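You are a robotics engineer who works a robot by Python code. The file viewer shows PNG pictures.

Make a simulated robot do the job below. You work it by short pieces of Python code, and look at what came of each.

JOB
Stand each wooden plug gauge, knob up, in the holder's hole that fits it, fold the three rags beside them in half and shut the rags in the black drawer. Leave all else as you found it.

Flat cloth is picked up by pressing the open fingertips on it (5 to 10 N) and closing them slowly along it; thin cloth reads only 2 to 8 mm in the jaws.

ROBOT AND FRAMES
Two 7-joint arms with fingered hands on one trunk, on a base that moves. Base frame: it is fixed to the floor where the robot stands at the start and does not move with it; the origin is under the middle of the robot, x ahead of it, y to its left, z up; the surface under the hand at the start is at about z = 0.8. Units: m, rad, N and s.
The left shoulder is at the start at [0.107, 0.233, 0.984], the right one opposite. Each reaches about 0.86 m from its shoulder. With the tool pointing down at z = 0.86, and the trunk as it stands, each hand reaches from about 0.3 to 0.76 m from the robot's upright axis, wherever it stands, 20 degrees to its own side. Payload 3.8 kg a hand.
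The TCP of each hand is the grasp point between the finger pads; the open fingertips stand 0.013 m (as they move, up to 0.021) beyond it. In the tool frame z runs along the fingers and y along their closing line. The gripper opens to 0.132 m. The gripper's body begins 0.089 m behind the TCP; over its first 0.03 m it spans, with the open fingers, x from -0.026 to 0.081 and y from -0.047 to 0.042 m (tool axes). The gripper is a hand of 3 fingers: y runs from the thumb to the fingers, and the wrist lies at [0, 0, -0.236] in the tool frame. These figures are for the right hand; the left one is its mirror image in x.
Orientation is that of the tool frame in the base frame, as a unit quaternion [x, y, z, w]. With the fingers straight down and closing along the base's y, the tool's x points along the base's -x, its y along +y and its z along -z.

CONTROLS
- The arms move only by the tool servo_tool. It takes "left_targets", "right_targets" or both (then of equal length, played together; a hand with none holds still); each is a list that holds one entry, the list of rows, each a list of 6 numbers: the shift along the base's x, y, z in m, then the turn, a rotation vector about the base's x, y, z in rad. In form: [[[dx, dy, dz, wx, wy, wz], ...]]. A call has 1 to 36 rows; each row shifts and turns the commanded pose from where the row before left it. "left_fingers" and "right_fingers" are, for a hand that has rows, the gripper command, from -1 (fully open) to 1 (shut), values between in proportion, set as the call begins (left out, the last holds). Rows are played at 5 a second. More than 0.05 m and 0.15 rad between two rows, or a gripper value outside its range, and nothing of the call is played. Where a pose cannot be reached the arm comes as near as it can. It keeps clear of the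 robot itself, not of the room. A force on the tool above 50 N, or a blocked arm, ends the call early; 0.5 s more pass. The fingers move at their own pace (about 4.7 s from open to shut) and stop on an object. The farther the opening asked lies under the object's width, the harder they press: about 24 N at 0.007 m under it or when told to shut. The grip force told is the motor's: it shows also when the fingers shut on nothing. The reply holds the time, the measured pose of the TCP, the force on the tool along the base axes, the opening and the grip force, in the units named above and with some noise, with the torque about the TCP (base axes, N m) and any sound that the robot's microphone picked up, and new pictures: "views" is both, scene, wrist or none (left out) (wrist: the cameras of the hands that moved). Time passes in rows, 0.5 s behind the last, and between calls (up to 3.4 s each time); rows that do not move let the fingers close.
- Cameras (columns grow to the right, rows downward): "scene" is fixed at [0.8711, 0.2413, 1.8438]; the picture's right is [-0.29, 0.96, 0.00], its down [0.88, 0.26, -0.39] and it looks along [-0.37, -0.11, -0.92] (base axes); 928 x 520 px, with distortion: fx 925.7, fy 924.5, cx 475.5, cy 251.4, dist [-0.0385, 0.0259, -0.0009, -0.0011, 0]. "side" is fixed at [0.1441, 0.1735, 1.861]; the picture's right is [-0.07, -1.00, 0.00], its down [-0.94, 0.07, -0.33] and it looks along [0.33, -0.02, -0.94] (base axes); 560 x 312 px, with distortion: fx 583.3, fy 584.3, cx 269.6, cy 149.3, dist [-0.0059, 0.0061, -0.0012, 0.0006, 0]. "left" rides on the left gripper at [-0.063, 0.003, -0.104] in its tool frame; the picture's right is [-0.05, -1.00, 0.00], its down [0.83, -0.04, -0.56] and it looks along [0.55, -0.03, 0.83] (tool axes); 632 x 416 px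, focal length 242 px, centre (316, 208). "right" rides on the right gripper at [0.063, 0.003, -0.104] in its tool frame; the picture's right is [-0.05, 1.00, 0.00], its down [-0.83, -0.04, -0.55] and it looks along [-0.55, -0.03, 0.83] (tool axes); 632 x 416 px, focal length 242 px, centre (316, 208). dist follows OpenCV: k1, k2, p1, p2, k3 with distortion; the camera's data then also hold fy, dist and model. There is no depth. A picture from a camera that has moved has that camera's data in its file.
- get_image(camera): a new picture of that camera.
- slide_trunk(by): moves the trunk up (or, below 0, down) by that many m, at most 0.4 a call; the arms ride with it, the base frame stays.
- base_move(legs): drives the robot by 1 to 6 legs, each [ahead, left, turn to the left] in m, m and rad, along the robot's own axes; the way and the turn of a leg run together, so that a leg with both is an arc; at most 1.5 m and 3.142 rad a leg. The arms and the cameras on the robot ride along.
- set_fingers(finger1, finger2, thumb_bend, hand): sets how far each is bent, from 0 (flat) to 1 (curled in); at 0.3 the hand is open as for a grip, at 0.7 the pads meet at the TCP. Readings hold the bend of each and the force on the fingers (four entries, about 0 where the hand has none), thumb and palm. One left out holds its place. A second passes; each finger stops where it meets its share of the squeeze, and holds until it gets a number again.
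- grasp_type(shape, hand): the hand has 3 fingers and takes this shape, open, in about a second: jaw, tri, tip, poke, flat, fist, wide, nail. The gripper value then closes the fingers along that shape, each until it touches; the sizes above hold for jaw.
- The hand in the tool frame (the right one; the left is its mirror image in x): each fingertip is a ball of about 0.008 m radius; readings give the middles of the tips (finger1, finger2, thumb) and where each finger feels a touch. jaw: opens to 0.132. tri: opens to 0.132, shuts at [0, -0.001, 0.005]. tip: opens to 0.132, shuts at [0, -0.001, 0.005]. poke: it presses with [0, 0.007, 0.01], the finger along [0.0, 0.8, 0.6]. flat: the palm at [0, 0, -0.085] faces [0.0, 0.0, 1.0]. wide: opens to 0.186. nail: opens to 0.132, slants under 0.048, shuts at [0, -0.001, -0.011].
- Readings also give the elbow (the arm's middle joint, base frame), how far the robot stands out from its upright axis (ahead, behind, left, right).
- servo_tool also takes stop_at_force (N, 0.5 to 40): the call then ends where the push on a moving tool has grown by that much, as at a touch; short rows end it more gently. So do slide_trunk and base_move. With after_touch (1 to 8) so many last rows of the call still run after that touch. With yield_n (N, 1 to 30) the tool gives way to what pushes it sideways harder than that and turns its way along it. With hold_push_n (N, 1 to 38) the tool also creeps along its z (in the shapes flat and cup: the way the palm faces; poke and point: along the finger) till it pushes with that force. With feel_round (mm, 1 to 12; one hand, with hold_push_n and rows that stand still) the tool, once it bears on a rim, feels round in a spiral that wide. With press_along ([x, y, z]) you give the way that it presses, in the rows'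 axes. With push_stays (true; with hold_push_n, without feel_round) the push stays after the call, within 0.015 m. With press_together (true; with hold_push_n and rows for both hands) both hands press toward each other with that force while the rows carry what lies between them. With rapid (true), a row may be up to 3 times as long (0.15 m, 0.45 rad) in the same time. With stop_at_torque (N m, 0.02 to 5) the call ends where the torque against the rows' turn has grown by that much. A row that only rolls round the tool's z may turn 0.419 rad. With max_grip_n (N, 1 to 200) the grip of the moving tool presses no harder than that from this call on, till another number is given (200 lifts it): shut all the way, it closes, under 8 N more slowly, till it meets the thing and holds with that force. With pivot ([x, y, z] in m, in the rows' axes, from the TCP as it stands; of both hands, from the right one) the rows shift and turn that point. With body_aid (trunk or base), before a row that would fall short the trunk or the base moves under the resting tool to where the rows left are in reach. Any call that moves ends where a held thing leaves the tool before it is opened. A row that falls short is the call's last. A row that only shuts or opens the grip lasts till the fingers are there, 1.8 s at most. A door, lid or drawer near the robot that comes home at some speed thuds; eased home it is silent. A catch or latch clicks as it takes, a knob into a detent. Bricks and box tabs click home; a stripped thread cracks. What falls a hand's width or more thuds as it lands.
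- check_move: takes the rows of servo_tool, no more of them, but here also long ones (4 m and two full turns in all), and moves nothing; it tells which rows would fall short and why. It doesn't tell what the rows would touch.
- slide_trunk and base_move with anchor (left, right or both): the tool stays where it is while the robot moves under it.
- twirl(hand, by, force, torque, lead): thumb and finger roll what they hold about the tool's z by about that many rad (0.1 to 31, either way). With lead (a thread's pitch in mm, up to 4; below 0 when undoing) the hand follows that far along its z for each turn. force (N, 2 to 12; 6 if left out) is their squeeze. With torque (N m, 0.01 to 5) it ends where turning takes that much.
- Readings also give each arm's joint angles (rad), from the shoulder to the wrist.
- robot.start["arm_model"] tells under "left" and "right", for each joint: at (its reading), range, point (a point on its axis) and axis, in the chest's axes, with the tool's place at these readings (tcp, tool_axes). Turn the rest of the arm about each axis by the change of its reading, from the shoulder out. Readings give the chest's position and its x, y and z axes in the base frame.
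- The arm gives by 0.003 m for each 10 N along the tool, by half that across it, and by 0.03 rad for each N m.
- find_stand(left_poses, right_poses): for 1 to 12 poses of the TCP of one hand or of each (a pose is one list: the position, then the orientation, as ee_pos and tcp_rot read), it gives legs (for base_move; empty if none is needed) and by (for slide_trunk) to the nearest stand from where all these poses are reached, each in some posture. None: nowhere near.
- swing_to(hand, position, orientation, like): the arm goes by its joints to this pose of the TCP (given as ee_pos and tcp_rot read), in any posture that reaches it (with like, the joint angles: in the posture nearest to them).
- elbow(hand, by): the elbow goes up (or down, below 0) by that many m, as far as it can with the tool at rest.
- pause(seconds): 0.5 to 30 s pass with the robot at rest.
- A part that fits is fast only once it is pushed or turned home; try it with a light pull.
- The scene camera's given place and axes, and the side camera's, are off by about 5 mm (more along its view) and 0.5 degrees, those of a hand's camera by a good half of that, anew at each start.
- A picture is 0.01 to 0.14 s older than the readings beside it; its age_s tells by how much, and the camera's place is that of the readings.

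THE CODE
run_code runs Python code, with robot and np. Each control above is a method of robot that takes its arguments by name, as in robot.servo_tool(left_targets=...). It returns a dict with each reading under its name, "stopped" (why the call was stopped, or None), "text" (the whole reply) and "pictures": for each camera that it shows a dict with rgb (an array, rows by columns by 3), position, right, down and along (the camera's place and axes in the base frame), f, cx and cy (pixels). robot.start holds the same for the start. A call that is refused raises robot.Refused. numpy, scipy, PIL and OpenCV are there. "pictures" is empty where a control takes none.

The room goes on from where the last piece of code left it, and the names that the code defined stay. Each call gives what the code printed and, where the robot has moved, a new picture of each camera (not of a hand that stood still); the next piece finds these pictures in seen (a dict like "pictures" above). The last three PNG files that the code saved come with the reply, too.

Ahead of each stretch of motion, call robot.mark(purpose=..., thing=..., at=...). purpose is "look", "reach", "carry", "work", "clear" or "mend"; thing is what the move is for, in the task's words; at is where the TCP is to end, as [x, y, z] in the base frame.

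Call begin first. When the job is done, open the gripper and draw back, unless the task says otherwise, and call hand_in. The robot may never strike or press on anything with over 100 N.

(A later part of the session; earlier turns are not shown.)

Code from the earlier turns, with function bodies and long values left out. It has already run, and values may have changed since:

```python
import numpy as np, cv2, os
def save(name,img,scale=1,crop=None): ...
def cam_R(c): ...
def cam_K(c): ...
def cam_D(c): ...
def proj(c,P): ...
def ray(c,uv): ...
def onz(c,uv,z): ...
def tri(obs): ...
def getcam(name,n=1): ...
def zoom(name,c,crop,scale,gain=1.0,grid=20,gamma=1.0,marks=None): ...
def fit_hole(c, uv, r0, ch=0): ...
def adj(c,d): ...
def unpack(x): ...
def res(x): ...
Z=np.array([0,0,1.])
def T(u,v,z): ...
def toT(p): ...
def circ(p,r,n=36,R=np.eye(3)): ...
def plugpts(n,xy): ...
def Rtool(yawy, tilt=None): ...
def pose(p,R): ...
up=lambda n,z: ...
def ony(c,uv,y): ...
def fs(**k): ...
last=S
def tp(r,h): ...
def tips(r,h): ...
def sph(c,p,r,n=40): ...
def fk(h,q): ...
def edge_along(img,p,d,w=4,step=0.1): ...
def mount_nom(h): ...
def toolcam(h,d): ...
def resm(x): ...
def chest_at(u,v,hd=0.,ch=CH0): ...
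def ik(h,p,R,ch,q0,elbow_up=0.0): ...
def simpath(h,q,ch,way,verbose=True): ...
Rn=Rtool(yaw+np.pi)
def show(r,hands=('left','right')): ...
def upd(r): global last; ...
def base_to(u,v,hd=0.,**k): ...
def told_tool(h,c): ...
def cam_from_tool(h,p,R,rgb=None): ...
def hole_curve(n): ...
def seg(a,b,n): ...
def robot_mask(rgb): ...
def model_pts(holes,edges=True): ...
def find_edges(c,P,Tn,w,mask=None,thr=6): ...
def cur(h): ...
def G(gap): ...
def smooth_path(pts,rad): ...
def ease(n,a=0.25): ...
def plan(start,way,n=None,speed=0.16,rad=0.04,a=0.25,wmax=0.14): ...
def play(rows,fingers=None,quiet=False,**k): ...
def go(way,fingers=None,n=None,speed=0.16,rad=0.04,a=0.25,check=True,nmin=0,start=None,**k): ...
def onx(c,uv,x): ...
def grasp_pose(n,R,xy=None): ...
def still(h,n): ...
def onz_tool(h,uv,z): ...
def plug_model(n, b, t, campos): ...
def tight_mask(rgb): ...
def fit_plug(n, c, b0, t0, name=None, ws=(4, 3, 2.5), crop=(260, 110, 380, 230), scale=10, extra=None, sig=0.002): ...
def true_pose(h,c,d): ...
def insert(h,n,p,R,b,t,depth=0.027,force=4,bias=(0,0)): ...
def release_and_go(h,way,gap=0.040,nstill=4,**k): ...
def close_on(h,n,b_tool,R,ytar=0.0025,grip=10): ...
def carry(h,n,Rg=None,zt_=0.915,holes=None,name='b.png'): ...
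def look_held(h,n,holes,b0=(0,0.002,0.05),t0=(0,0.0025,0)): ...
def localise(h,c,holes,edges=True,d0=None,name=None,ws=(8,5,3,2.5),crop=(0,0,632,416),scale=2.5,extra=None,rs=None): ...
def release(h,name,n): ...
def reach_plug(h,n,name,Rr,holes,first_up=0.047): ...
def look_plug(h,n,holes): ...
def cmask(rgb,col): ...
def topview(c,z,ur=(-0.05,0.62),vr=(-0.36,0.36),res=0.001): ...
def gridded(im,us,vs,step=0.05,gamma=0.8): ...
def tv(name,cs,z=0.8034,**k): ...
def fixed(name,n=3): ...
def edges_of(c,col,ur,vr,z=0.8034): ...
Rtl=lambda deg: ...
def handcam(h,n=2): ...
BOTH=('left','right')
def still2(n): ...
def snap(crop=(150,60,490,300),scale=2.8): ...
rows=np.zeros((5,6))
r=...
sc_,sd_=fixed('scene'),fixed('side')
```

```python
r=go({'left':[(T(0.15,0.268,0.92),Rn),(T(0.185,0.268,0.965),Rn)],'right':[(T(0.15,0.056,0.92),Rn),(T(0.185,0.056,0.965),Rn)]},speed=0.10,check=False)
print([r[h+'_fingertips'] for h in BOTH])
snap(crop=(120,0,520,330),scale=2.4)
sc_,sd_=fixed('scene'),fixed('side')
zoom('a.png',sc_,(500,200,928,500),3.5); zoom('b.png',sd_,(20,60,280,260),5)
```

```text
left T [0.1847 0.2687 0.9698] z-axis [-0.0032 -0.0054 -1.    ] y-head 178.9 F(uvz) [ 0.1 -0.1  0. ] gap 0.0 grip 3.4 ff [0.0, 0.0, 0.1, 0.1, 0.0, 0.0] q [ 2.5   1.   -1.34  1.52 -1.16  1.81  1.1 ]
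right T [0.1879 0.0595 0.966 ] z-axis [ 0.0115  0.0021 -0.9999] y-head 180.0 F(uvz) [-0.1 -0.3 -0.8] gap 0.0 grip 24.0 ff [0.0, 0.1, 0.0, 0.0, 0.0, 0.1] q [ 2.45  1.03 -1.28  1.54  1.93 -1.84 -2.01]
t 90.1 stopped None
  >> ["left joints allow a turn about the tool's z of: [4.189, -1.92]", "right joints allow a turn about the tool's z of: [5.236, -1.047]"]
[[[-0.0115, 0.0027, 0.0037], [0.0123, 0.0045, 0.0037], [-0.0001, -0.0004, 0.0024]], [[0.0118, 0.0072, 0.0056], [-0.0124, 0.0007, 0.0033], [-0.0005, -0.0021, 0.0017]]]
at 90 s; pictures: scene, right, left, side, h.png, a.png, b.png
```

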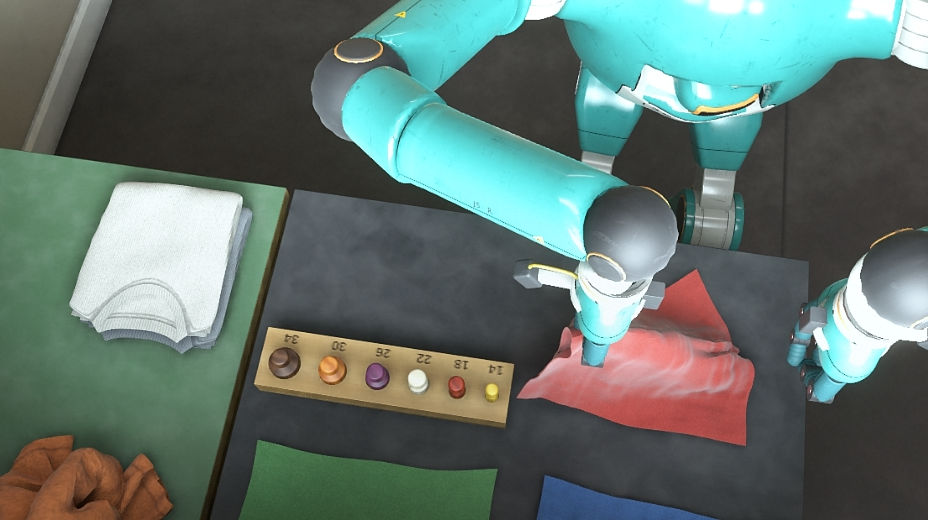

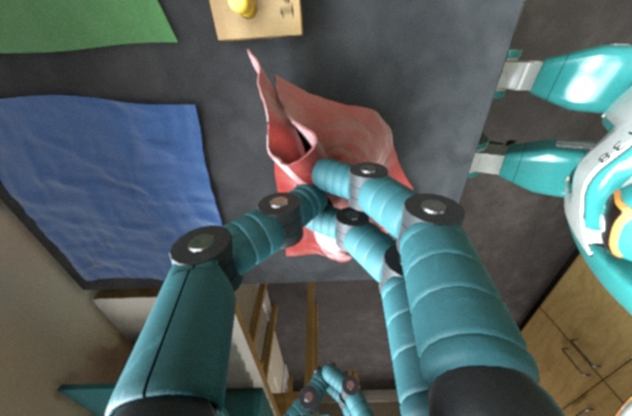

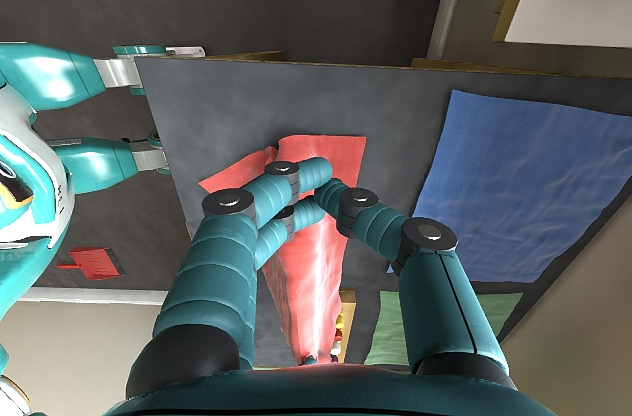

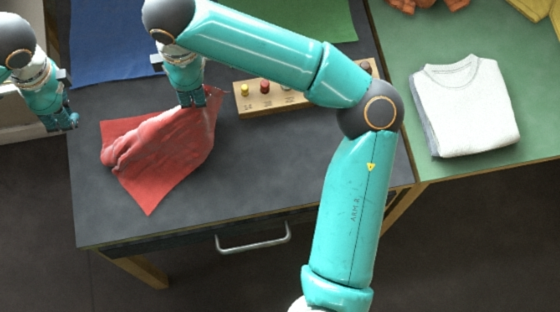

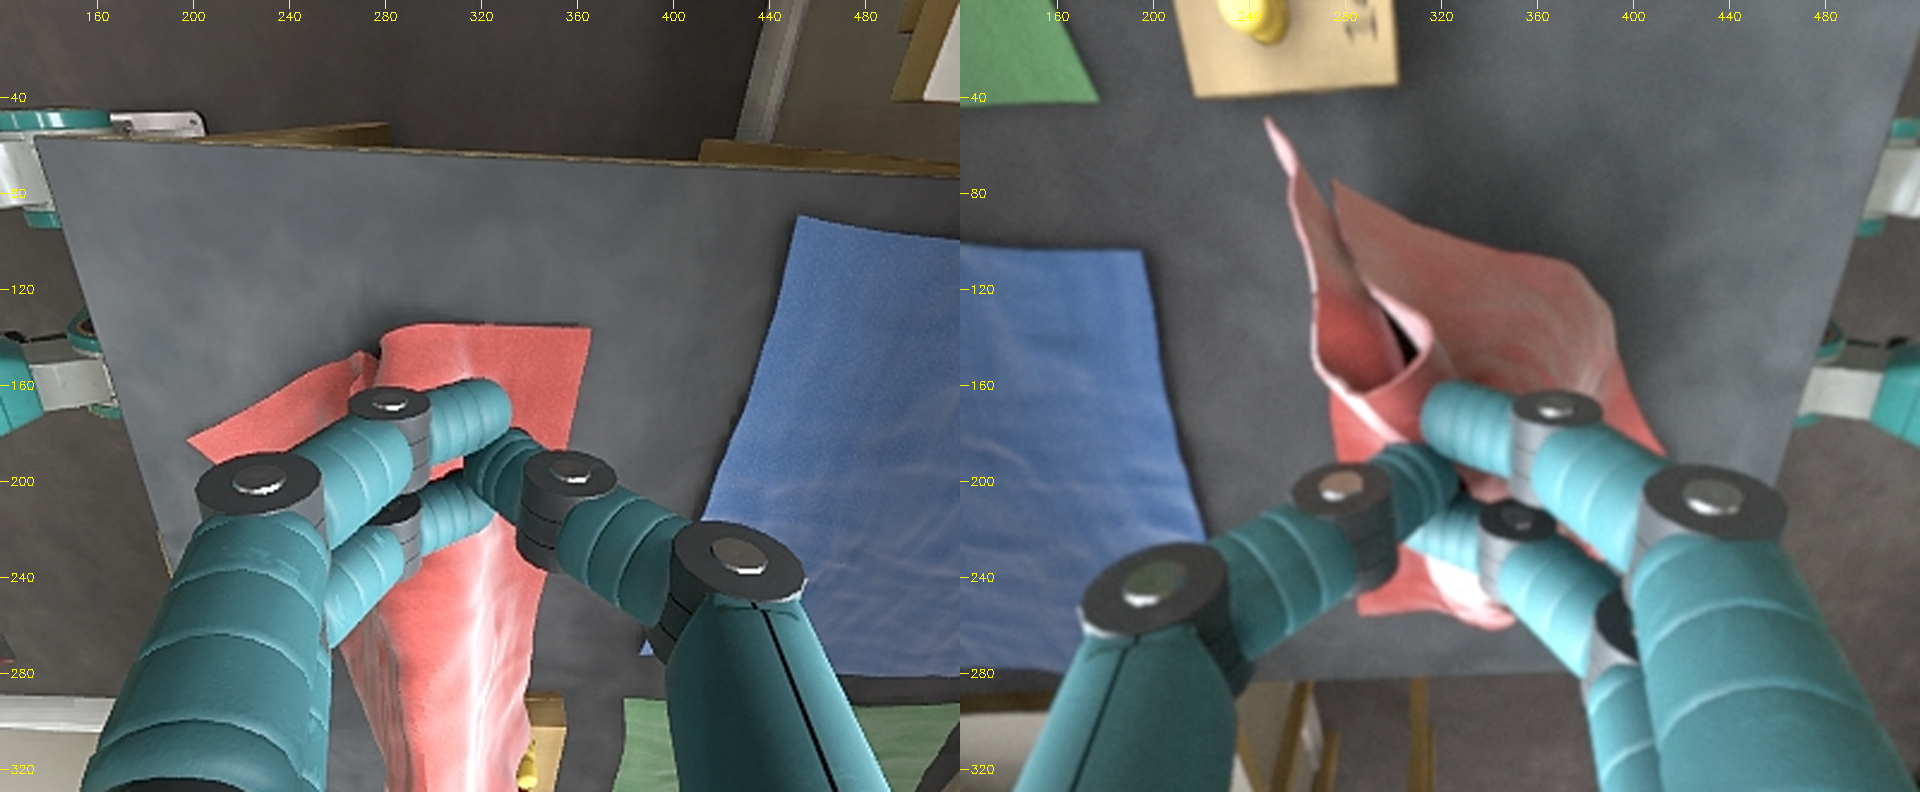

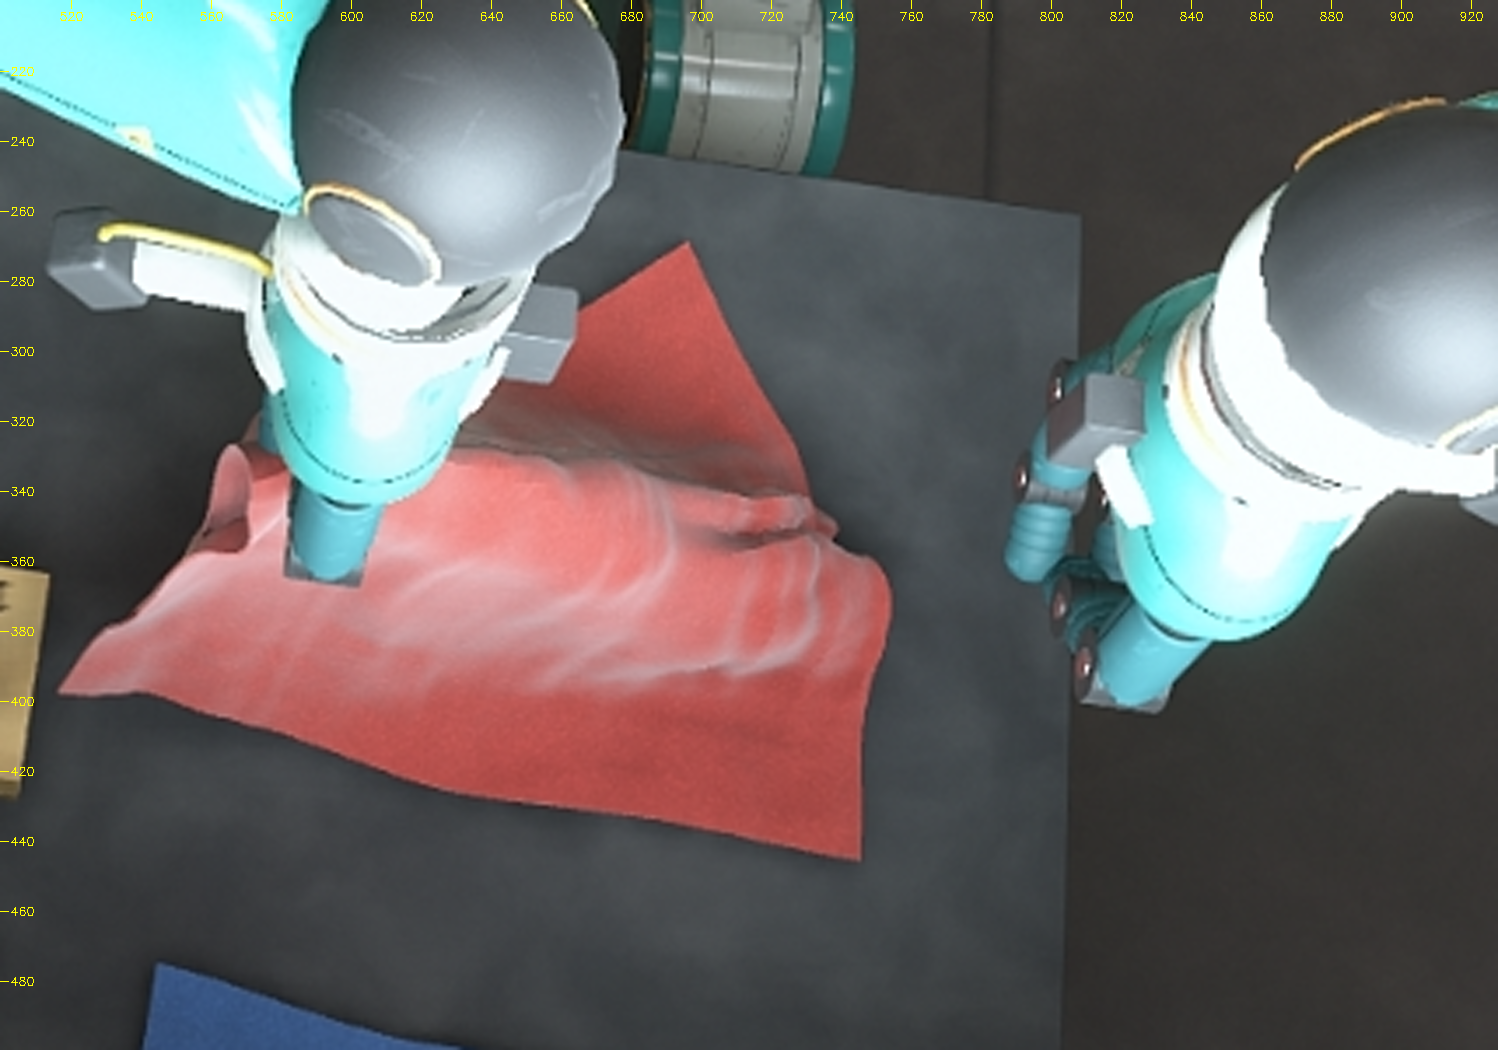

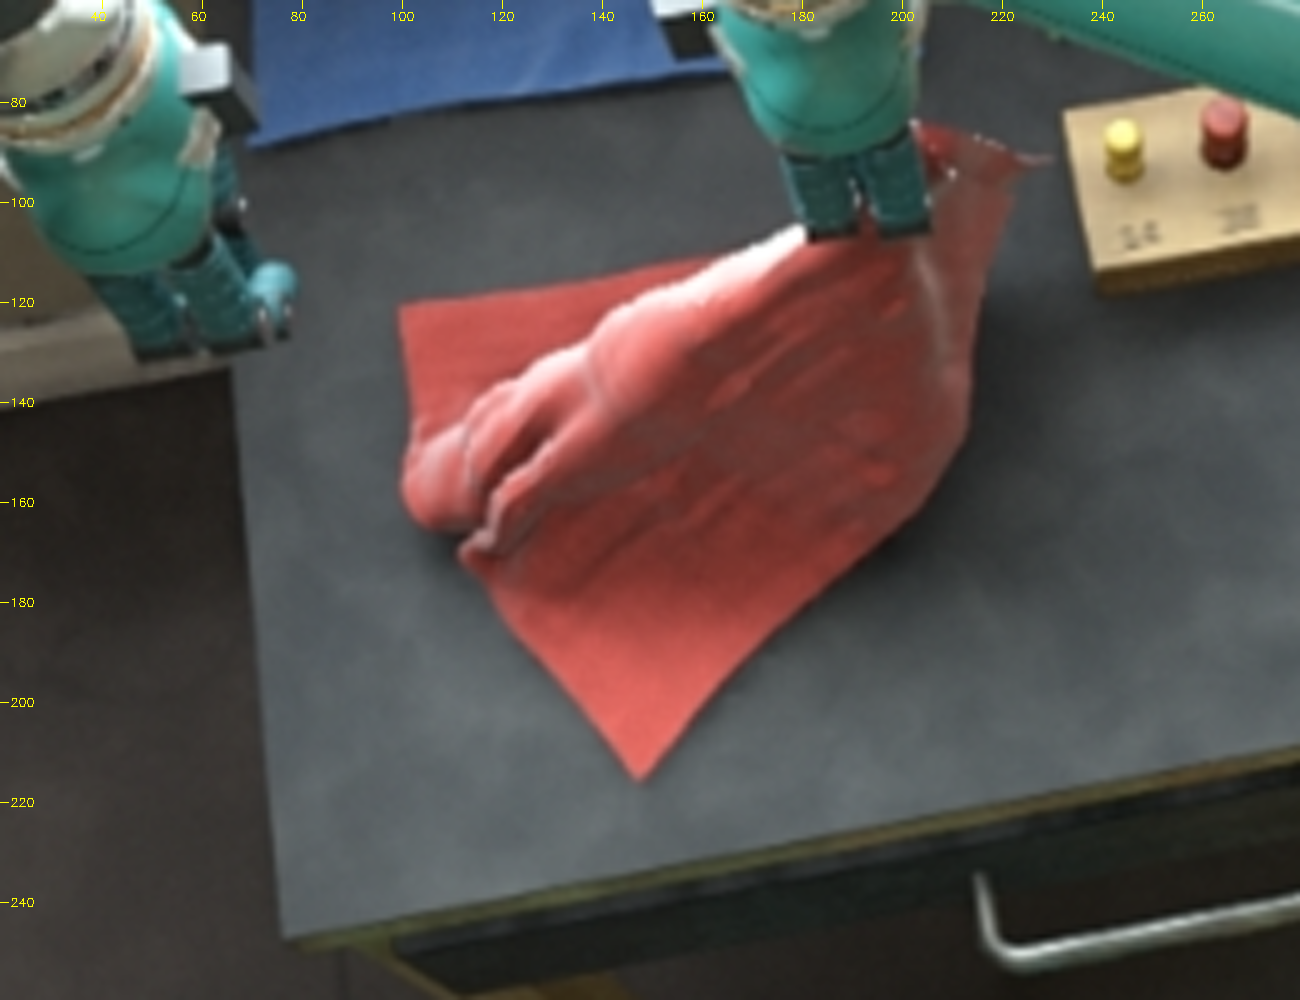

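```python
hl,hr=handcam('left',3),handcam('right',3)
pr,_=cur('right'); pin=pr-Z*0.012
FR=tri([(sc_,(516,397.5)),(sd_,(230,91.5)),(hr,(247.5,48))]); print('FR',toT(FR[0]),FR[1],np.linalg.norm(FR[0]-pin))
for z in (0.83,0.85,0.87,0.89): 
    q=onz(hr,(275,75),z); print('NR?',toT(q),np.linalg.norm(q-pin),proj(sd_,q),proj(sc_,q))
print('NL',toT(tri([(sc_,(696,268.5)),(sd_,(147.5,216)),(hl,(197,183))])[0]),'FL',toT(tri([(sc_,(745.5,445.5)),(sd_,(99,120.5)),(hl,(365.5,136))])[0]))
tv('a.png',[sc_,sd_],ur=(-0.02,0.32),vr=(-0.03,0.33),res=0.0004,z=0.81)
zoom('b.png',hl,(180,110,400,300),7,gamma=0.9)
```

```text
FR [ 0.2326 -0.0089  0.8437] [array([-0.5,  0.1]), array([ 0.2, -0.2]), array([0.9, 1.5])] 0.13580055782113423
NR? [0.2166 0.0105 0.83  ] 0.13499885666727415 [[222.1278 103.4742]] [[534.3103 389.2642]]
NR? [0.2136 0.009  0.85  ] 0.11683453648404732 [[222.4121 100.4662]] [[534.3478 381.8667]]
NR? [0.2105 0.0075 0.87  ] 0.09949396208081154 [[222.7068  97.3487]] [[534.3861 374.2116]]
NR? [0.2075 0.006  0.89  ] 0.08349197582258164 [[223.0124  94.1155]] [[534.4253 366.2856]]
NL [0.0319 0.1837 0.804 ] FL [0.2374 0.2525 0.8065]
at 90 s; pictures: a.png, b.png
```

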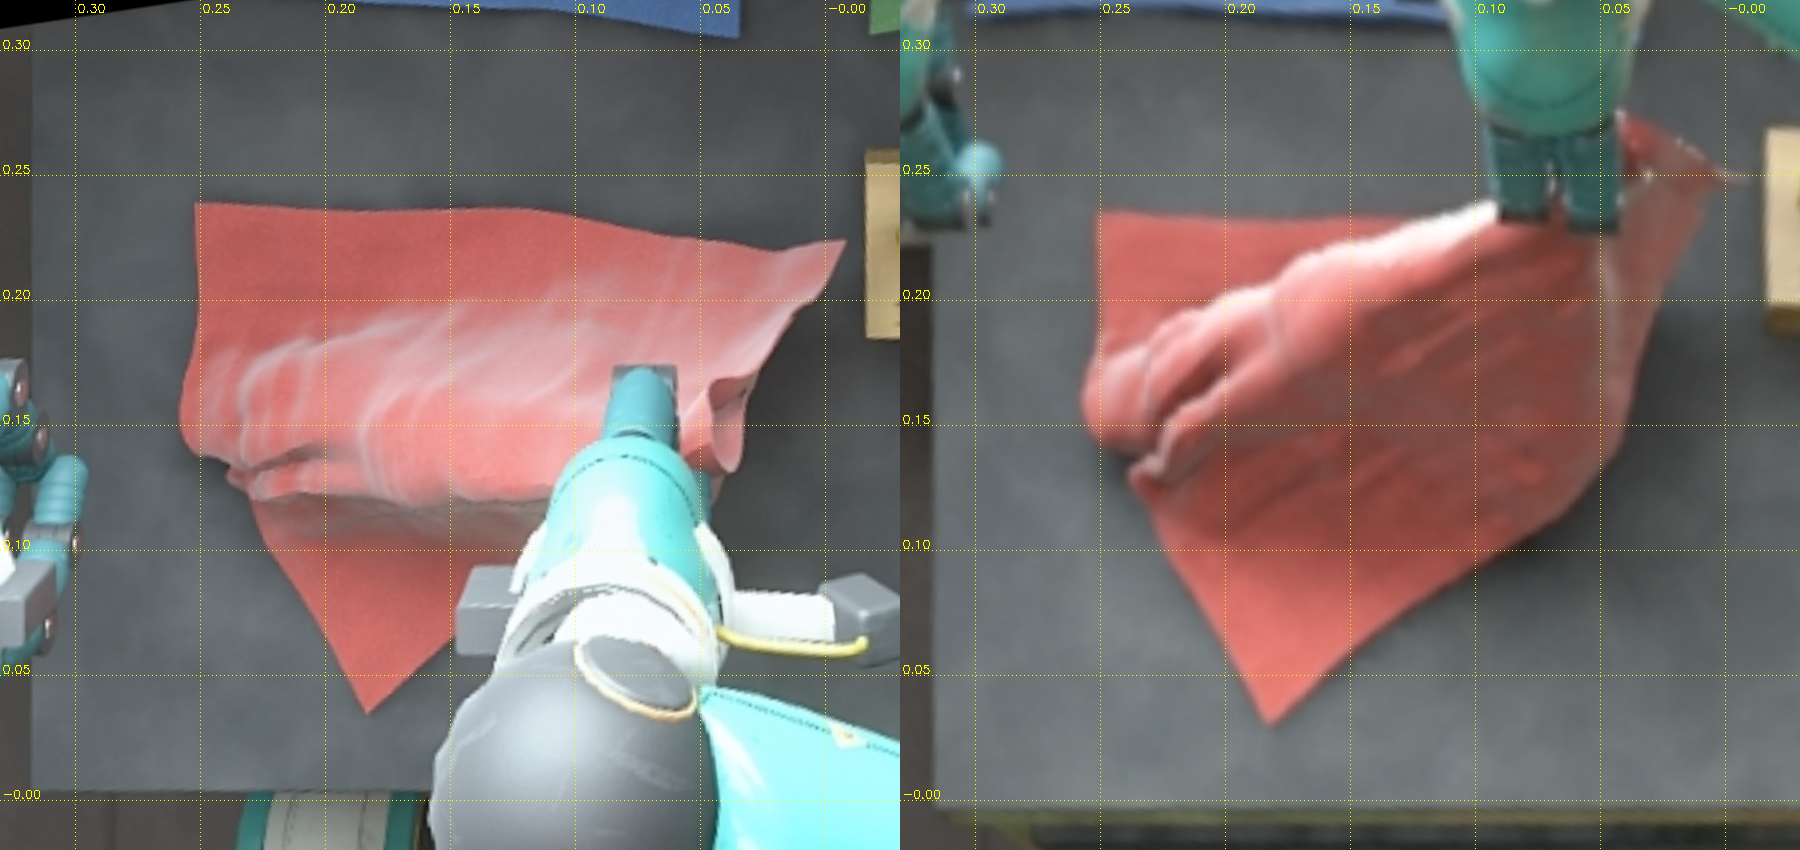

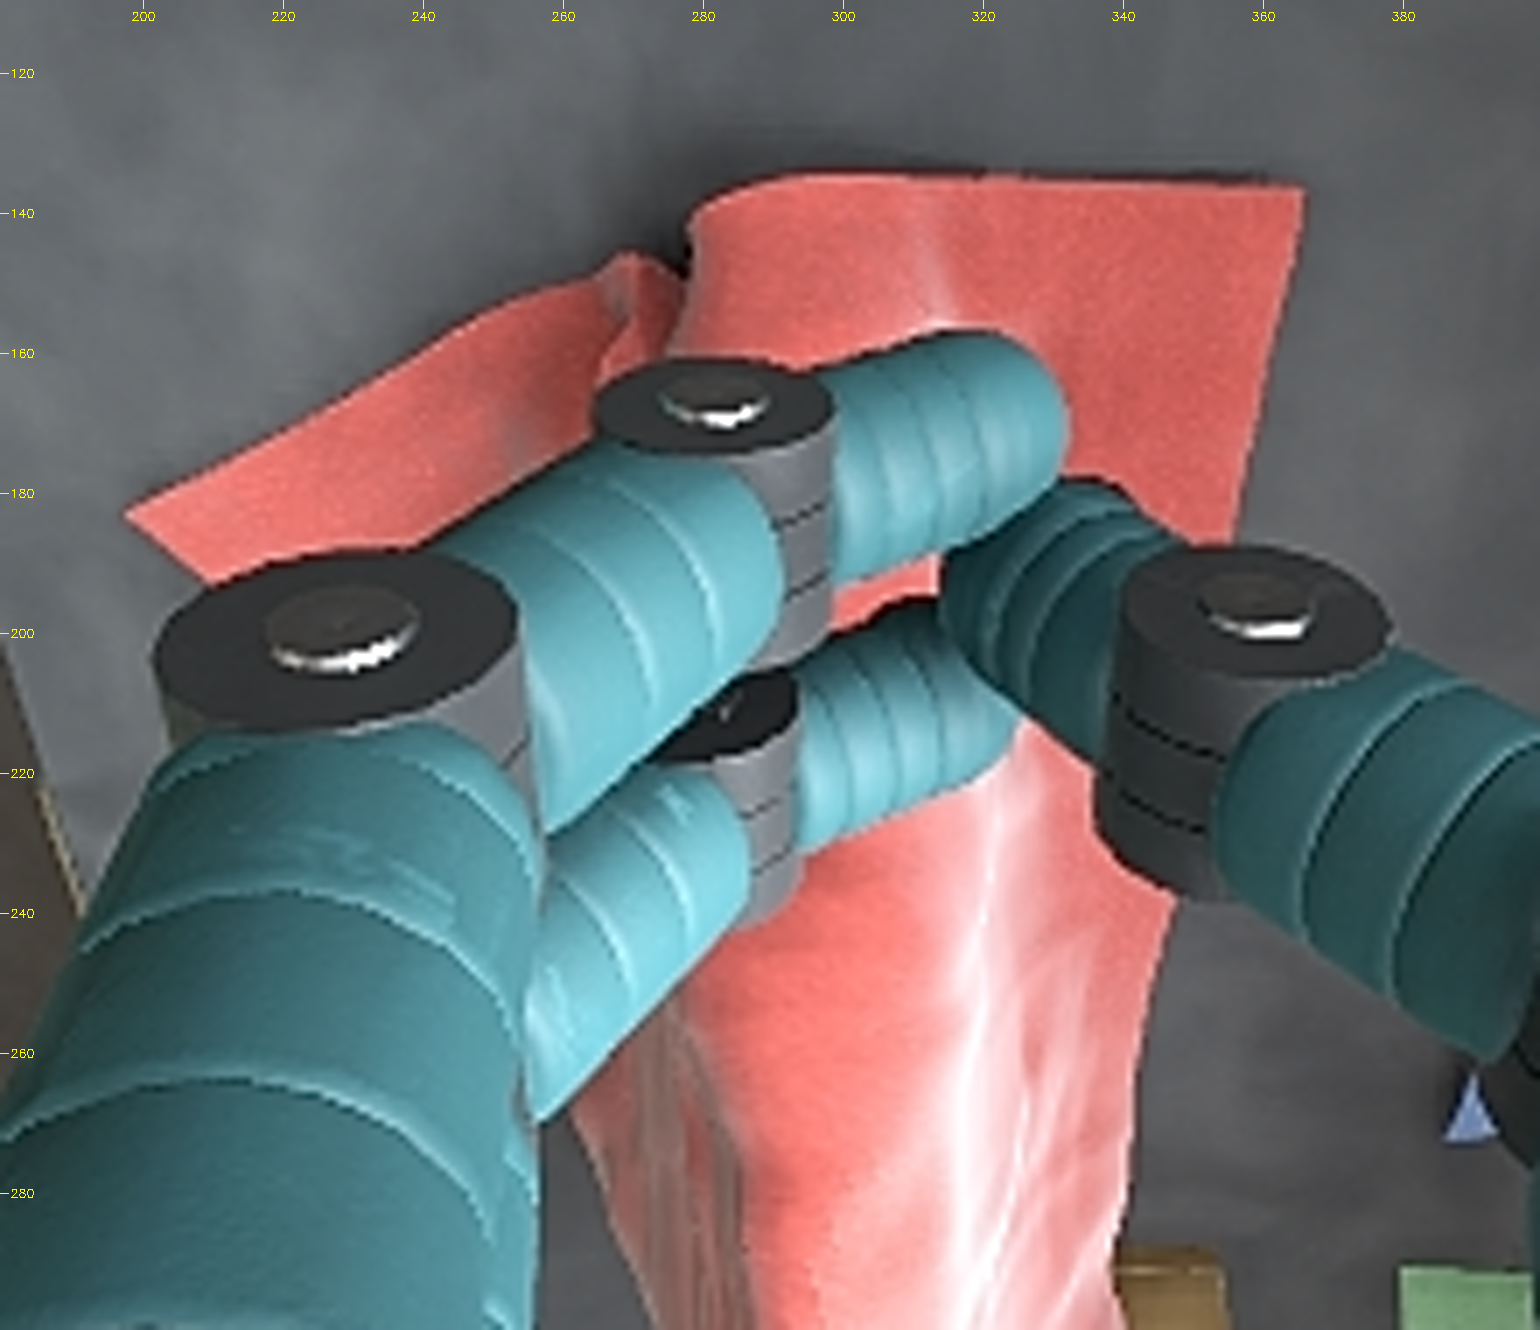

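```python
sc_,sd_=fixed('scene',6),fixed('side',8); hr=handcam('right',6)
zoom('a.png',hr,(220,30,420,210),7,gamma=0.9); zoom('b.png',sd_,(180,70,250,160),14,gamma=0.7,grid=10); zoom('c.png',sc_,(505,310,625,420),10,grid=10)
```

```text
at 90 s; pictures: a.png, b.png, c.png
```

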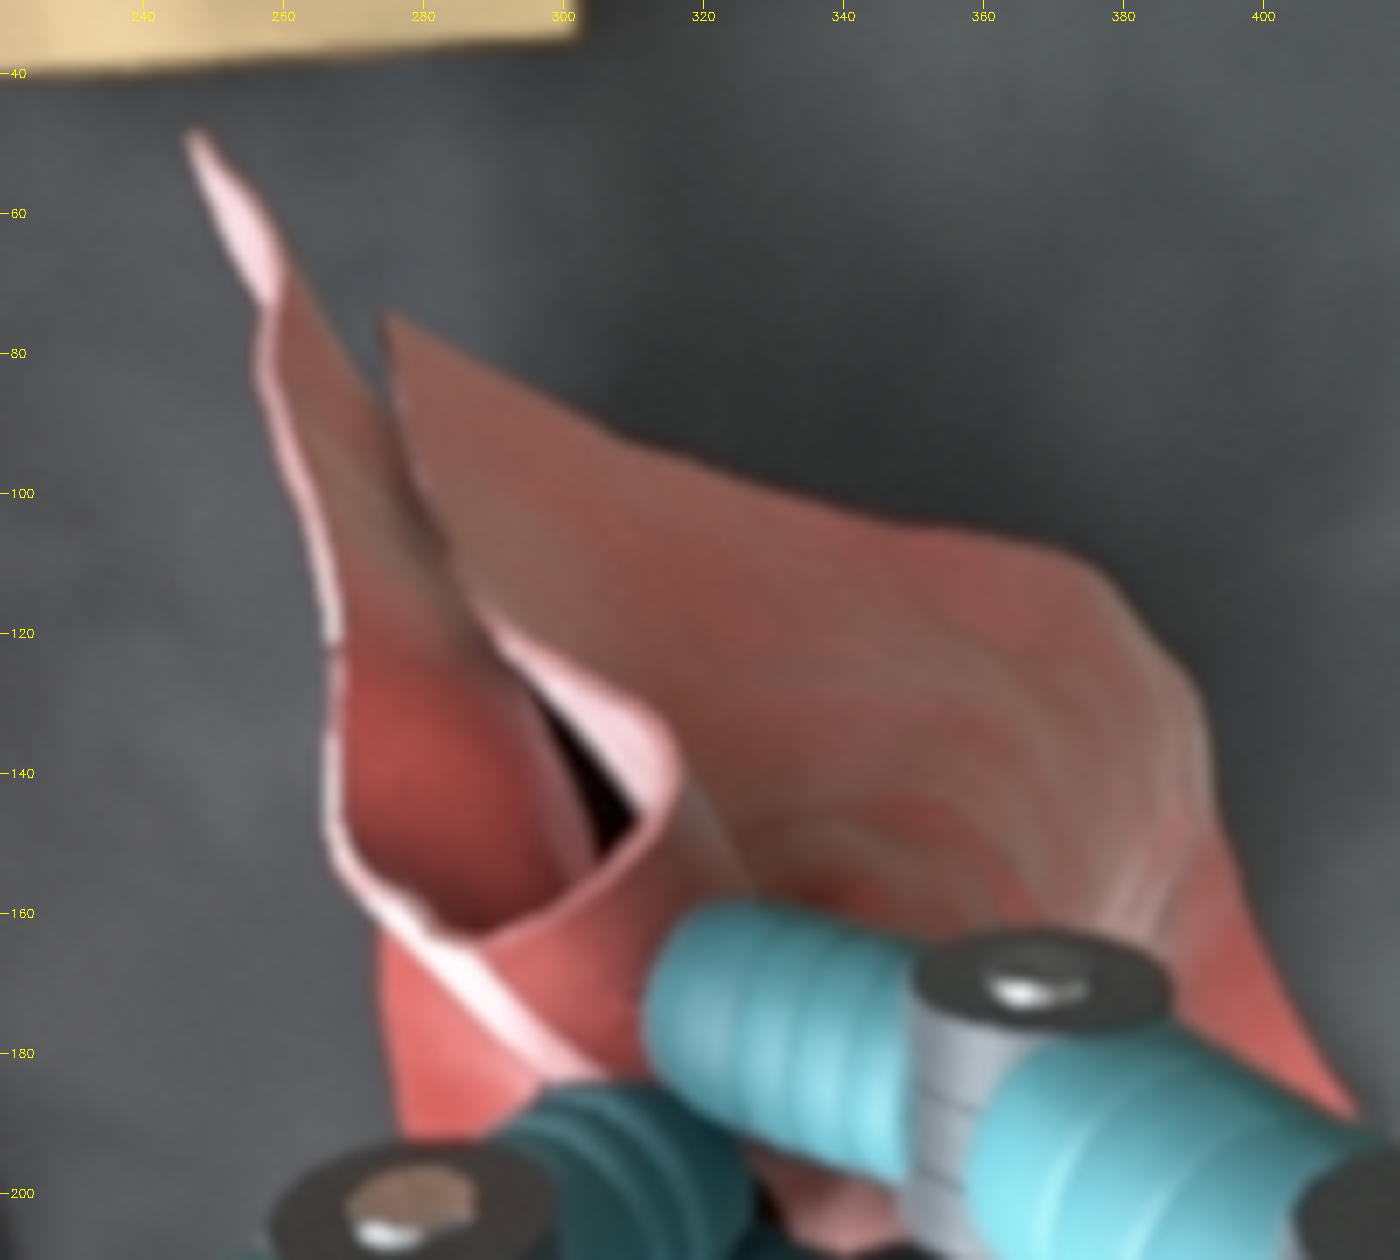

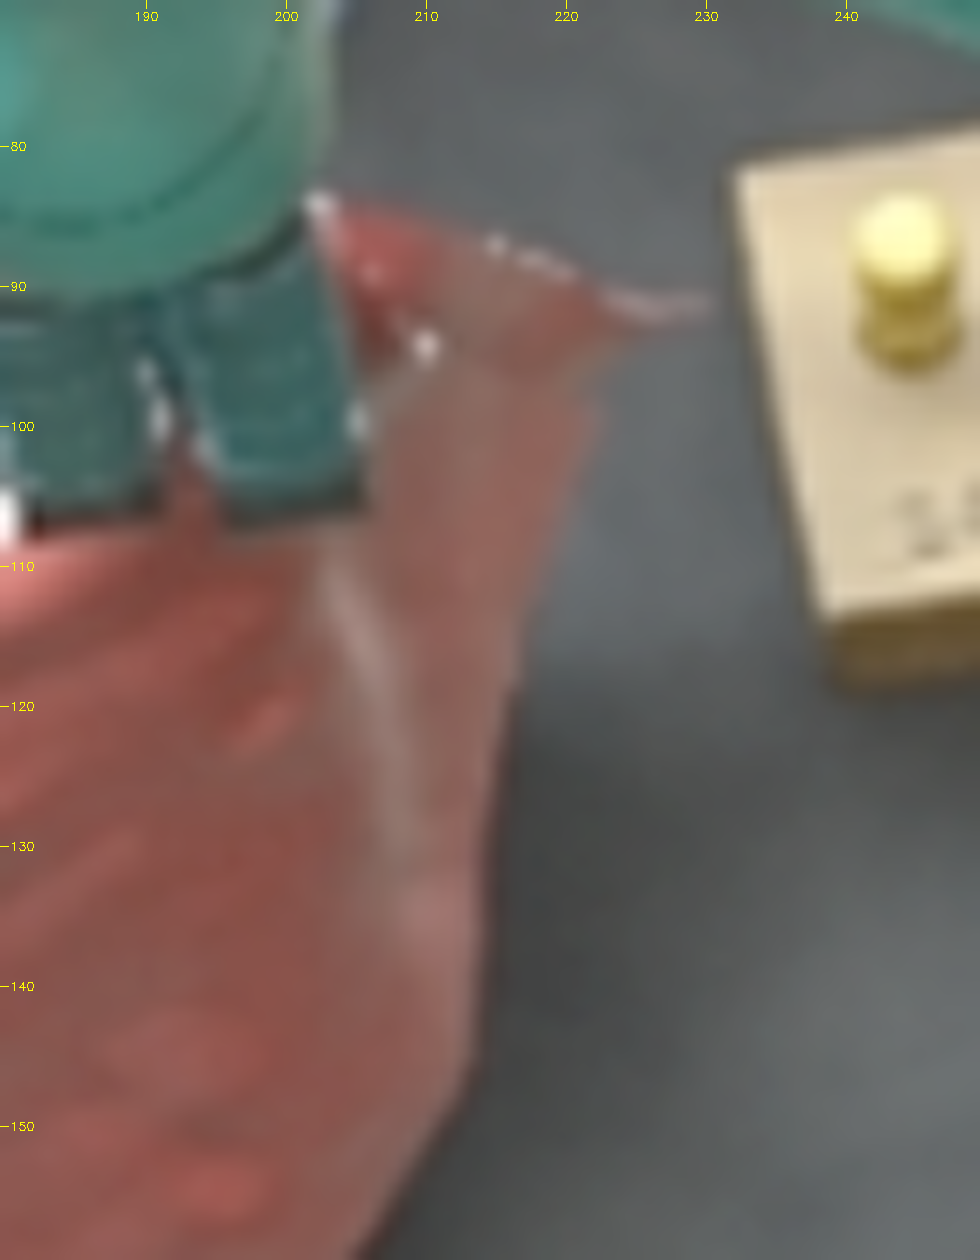

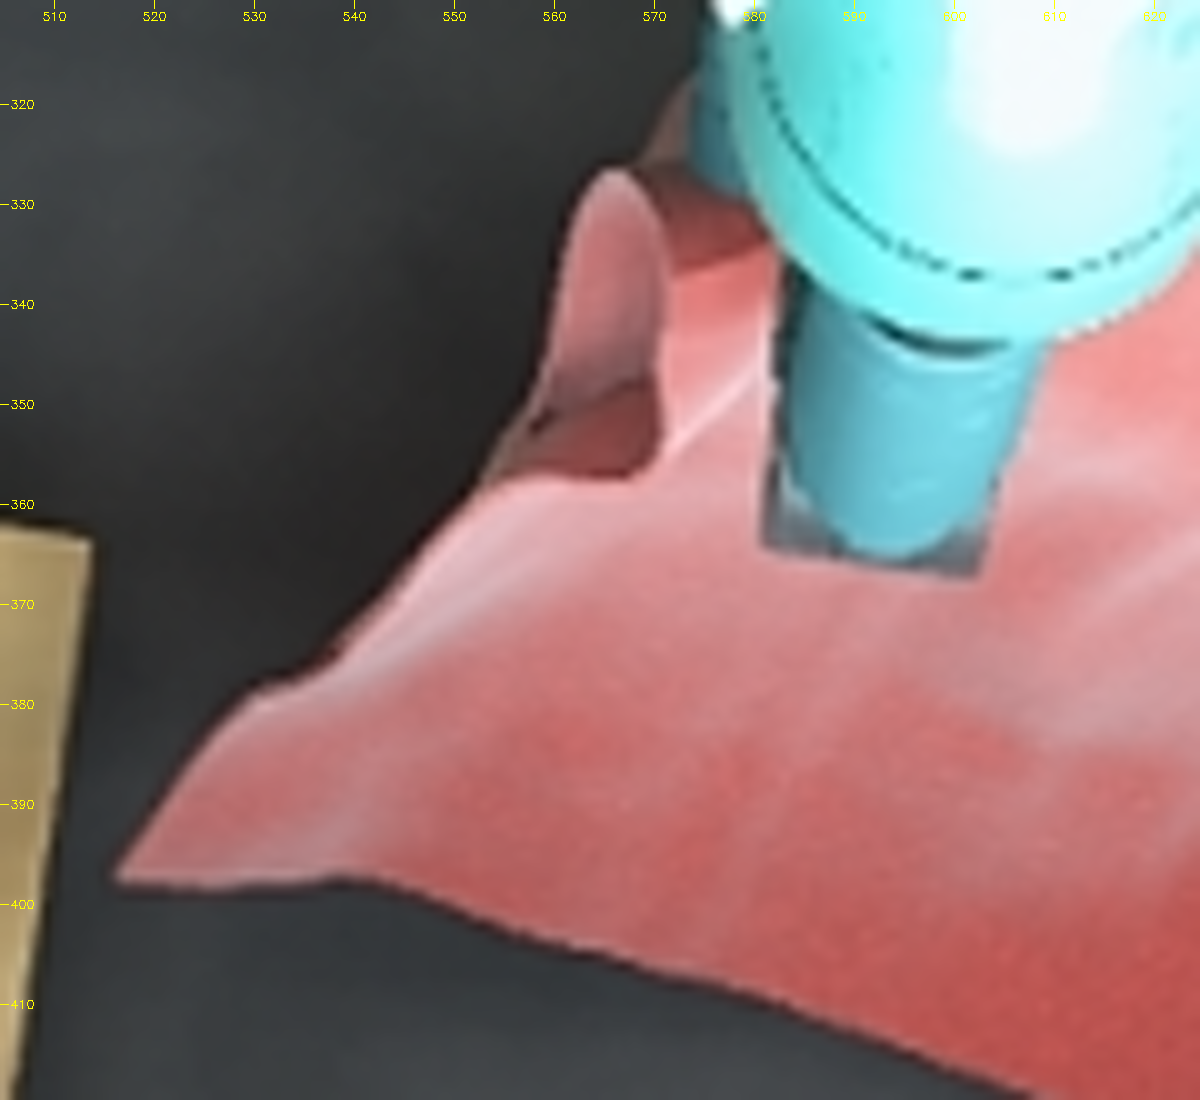

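```python
robot.mark(purpose='mend',thing='red rag',at=T(0.137,0.213,0.814).tolist())
pr,Rr_=cur('right')
r=go({'left':[(T(0.137,0.213,0.885),Rn),(T(0.137,0.213,0.822),Rn)],'right':[(T(0.178,0.056,0.94),Rr_)]},fingers={'left':G(0.042)},speed=0.11,rad=0.03,check=False)
r=play(still('left',4),hold_push_n=5)
print(toT(cur('left')[0]))
snap(); sc_,sd_=fixed('scene'),fixed('side'); tv('a.png',[sc_,sd_],ur=(-0.02,0.32),vr=(-0.03,0.33),res=0.0005,z=0.81)
```

```text
left T [0.1369 0.2135 0.8268] z-axis [ 0.0019  0.007  -1.    ] y-head 179.6 F(uvz) [-0.1 -0.5  0.1] gap 0.0413 grip 0.1 ff [0.0, 0.0, 0.1, 0.1, 0.1, 0.0] q [ 2.33  0.92 -1.43  1.84 -1.32  1.52  1.41]
right T [0.1811 0.06   0.941 ] z-axis [ 0.01    0.0008 -0.9999] y-head 180.0 F(uvz) [-0.1  0.  -0.5] gap 0.0 grip 23.7 ff [0.0, 0.1, 0.0, 0.1, 0.0, 0.0] q [ 2.4   1.05 -1.28  1.63  1.91 -1.79 -1.97]
t 92.9 stopped None
  >> ["left joints allow a turn about the tool's z of: [4.363, -1.571]", "right joints allow a turn about the tool's z of: [5.236, -1.047]"]
left T [0.1375 0.2131 0.8201] z-axis [ 0.0047  0.0068 -1.    ] y-head 179.6 F(uvz) [0.3 0.5 4.8] gap 0.0416 grip 0.0 ff [0.1, 0.0, 0.0, 0.0, 0.0, 0.0] q [ 2.32  0.92 -1.44  1.84 -1.34  1.52  1.41]
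t 94.0 stopped None
  >> ["left joints allow a turn about the tool's z of: [4.363, -1.571]"]
[0.1374 0.2125 0.8152]
at 94 s; pictures: scene, right, left, side, h.png, a.png
```

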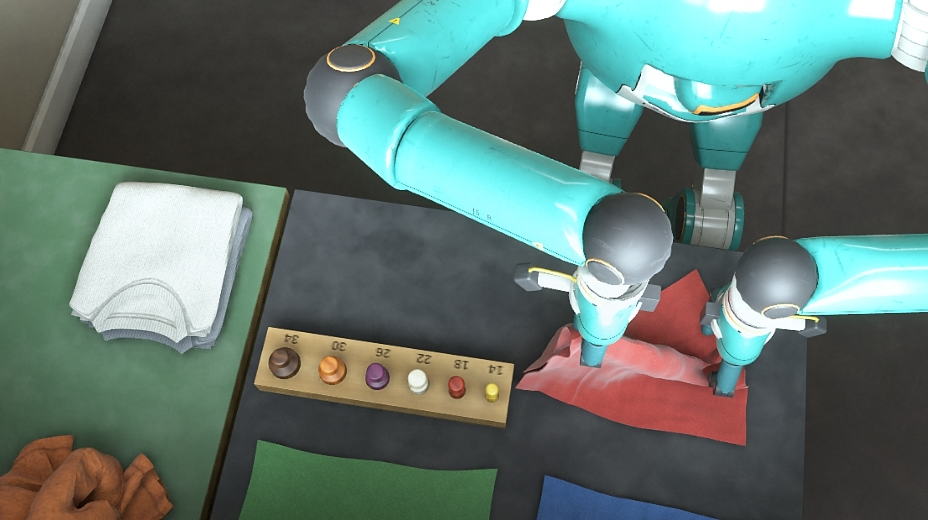

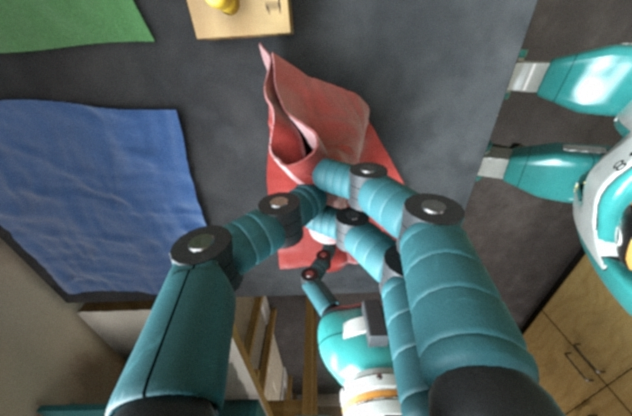

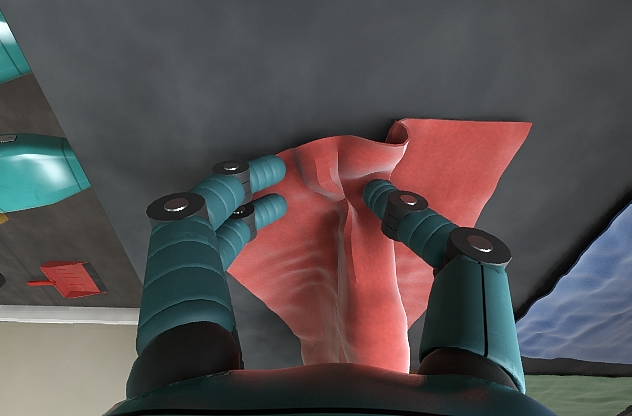

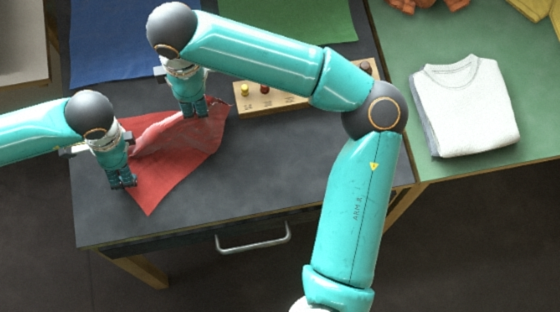

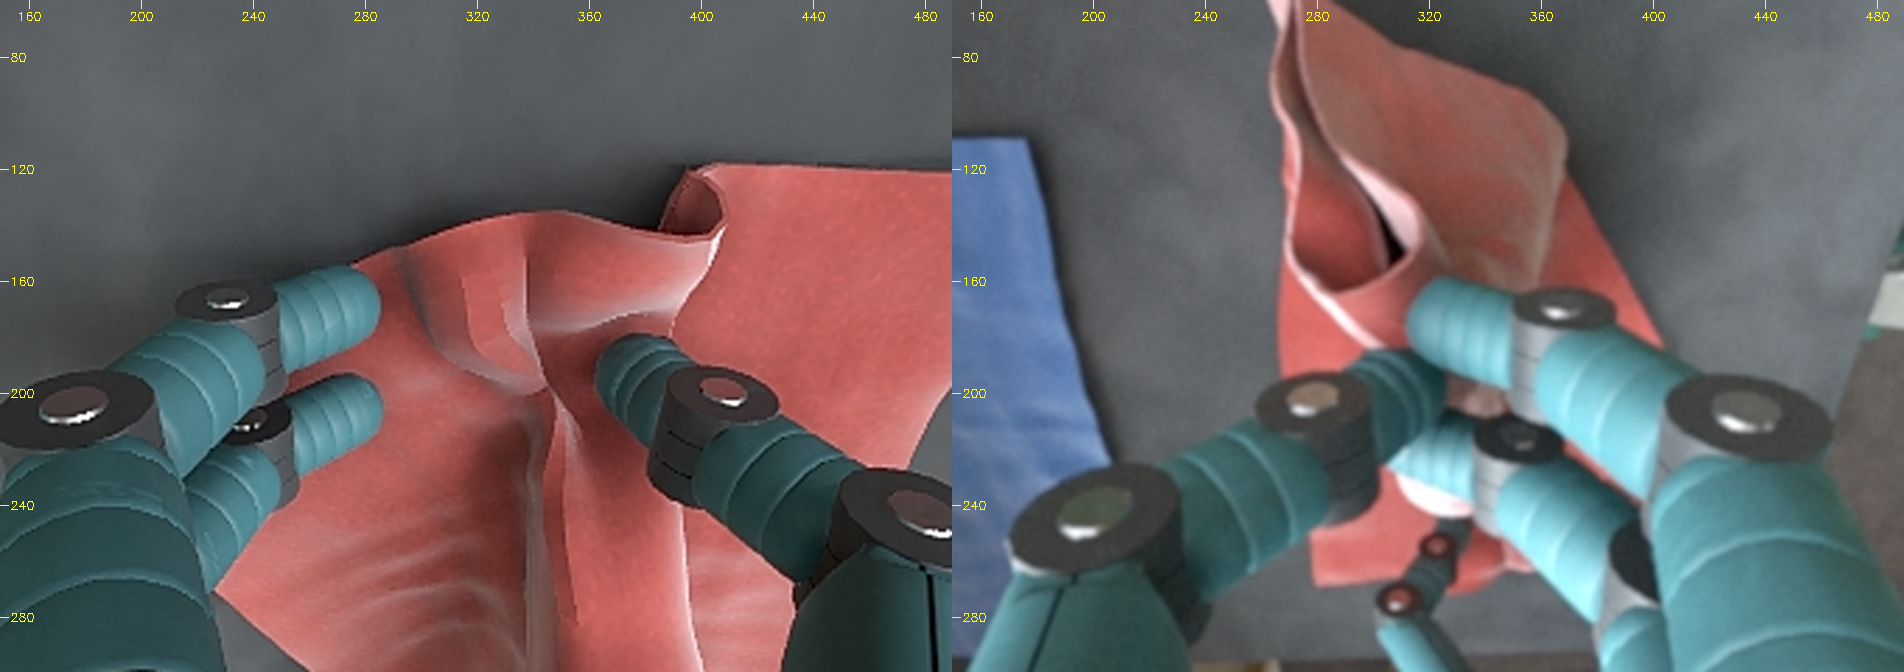

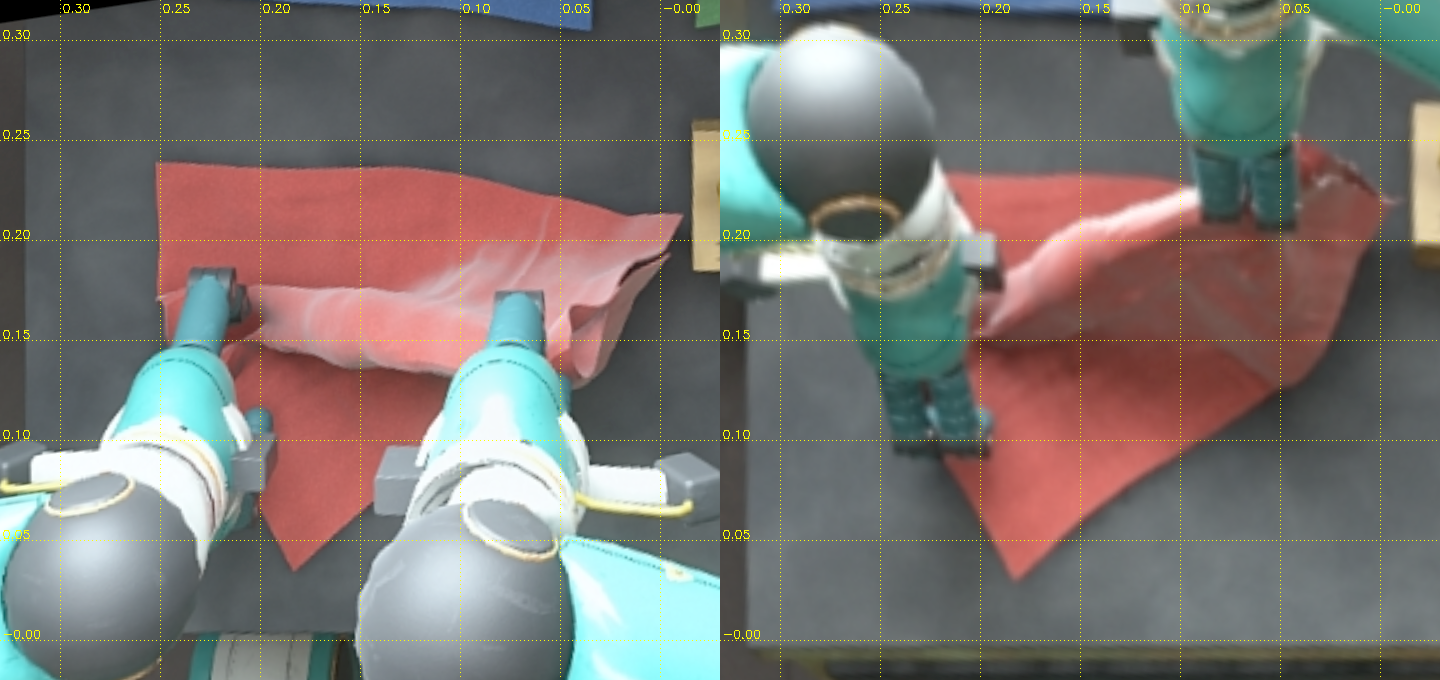

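```python
r=play(still('left',3),{'left':G(0.014)},hold_push_n=4)
print(r['left_fingertips'],r['left_bend'])
snap(crop=(230,100,430,260),scale=4.7)
```

```text
left T [0.1371 0.2144 0.8171] z-axis [ 0.0047  0.0068 -1.    ] y-head 179.7 F(uvz) [1.1 0.6 2.5] gap 0.0093 grip 4.3 ff [0.1, 0.1, 0.1, 0.0, 0.0, 0.0] q [ 2.31  0.92 -1.44  1.85 -1.34  1.51  1.42]
t 95.6 stopped None
  >> ["left joints allow a turn about the tool's z of: [4.363, -1.571]"]
[[-0.0116, 0.0074, 0.0035], [0.0126, 0.0072, 0.0025], [-0.0005, -0.0066, 0.0012]] [0.71, 0.71, 0.68]
at 96 s; pictures: scene, left, side, h.png
```

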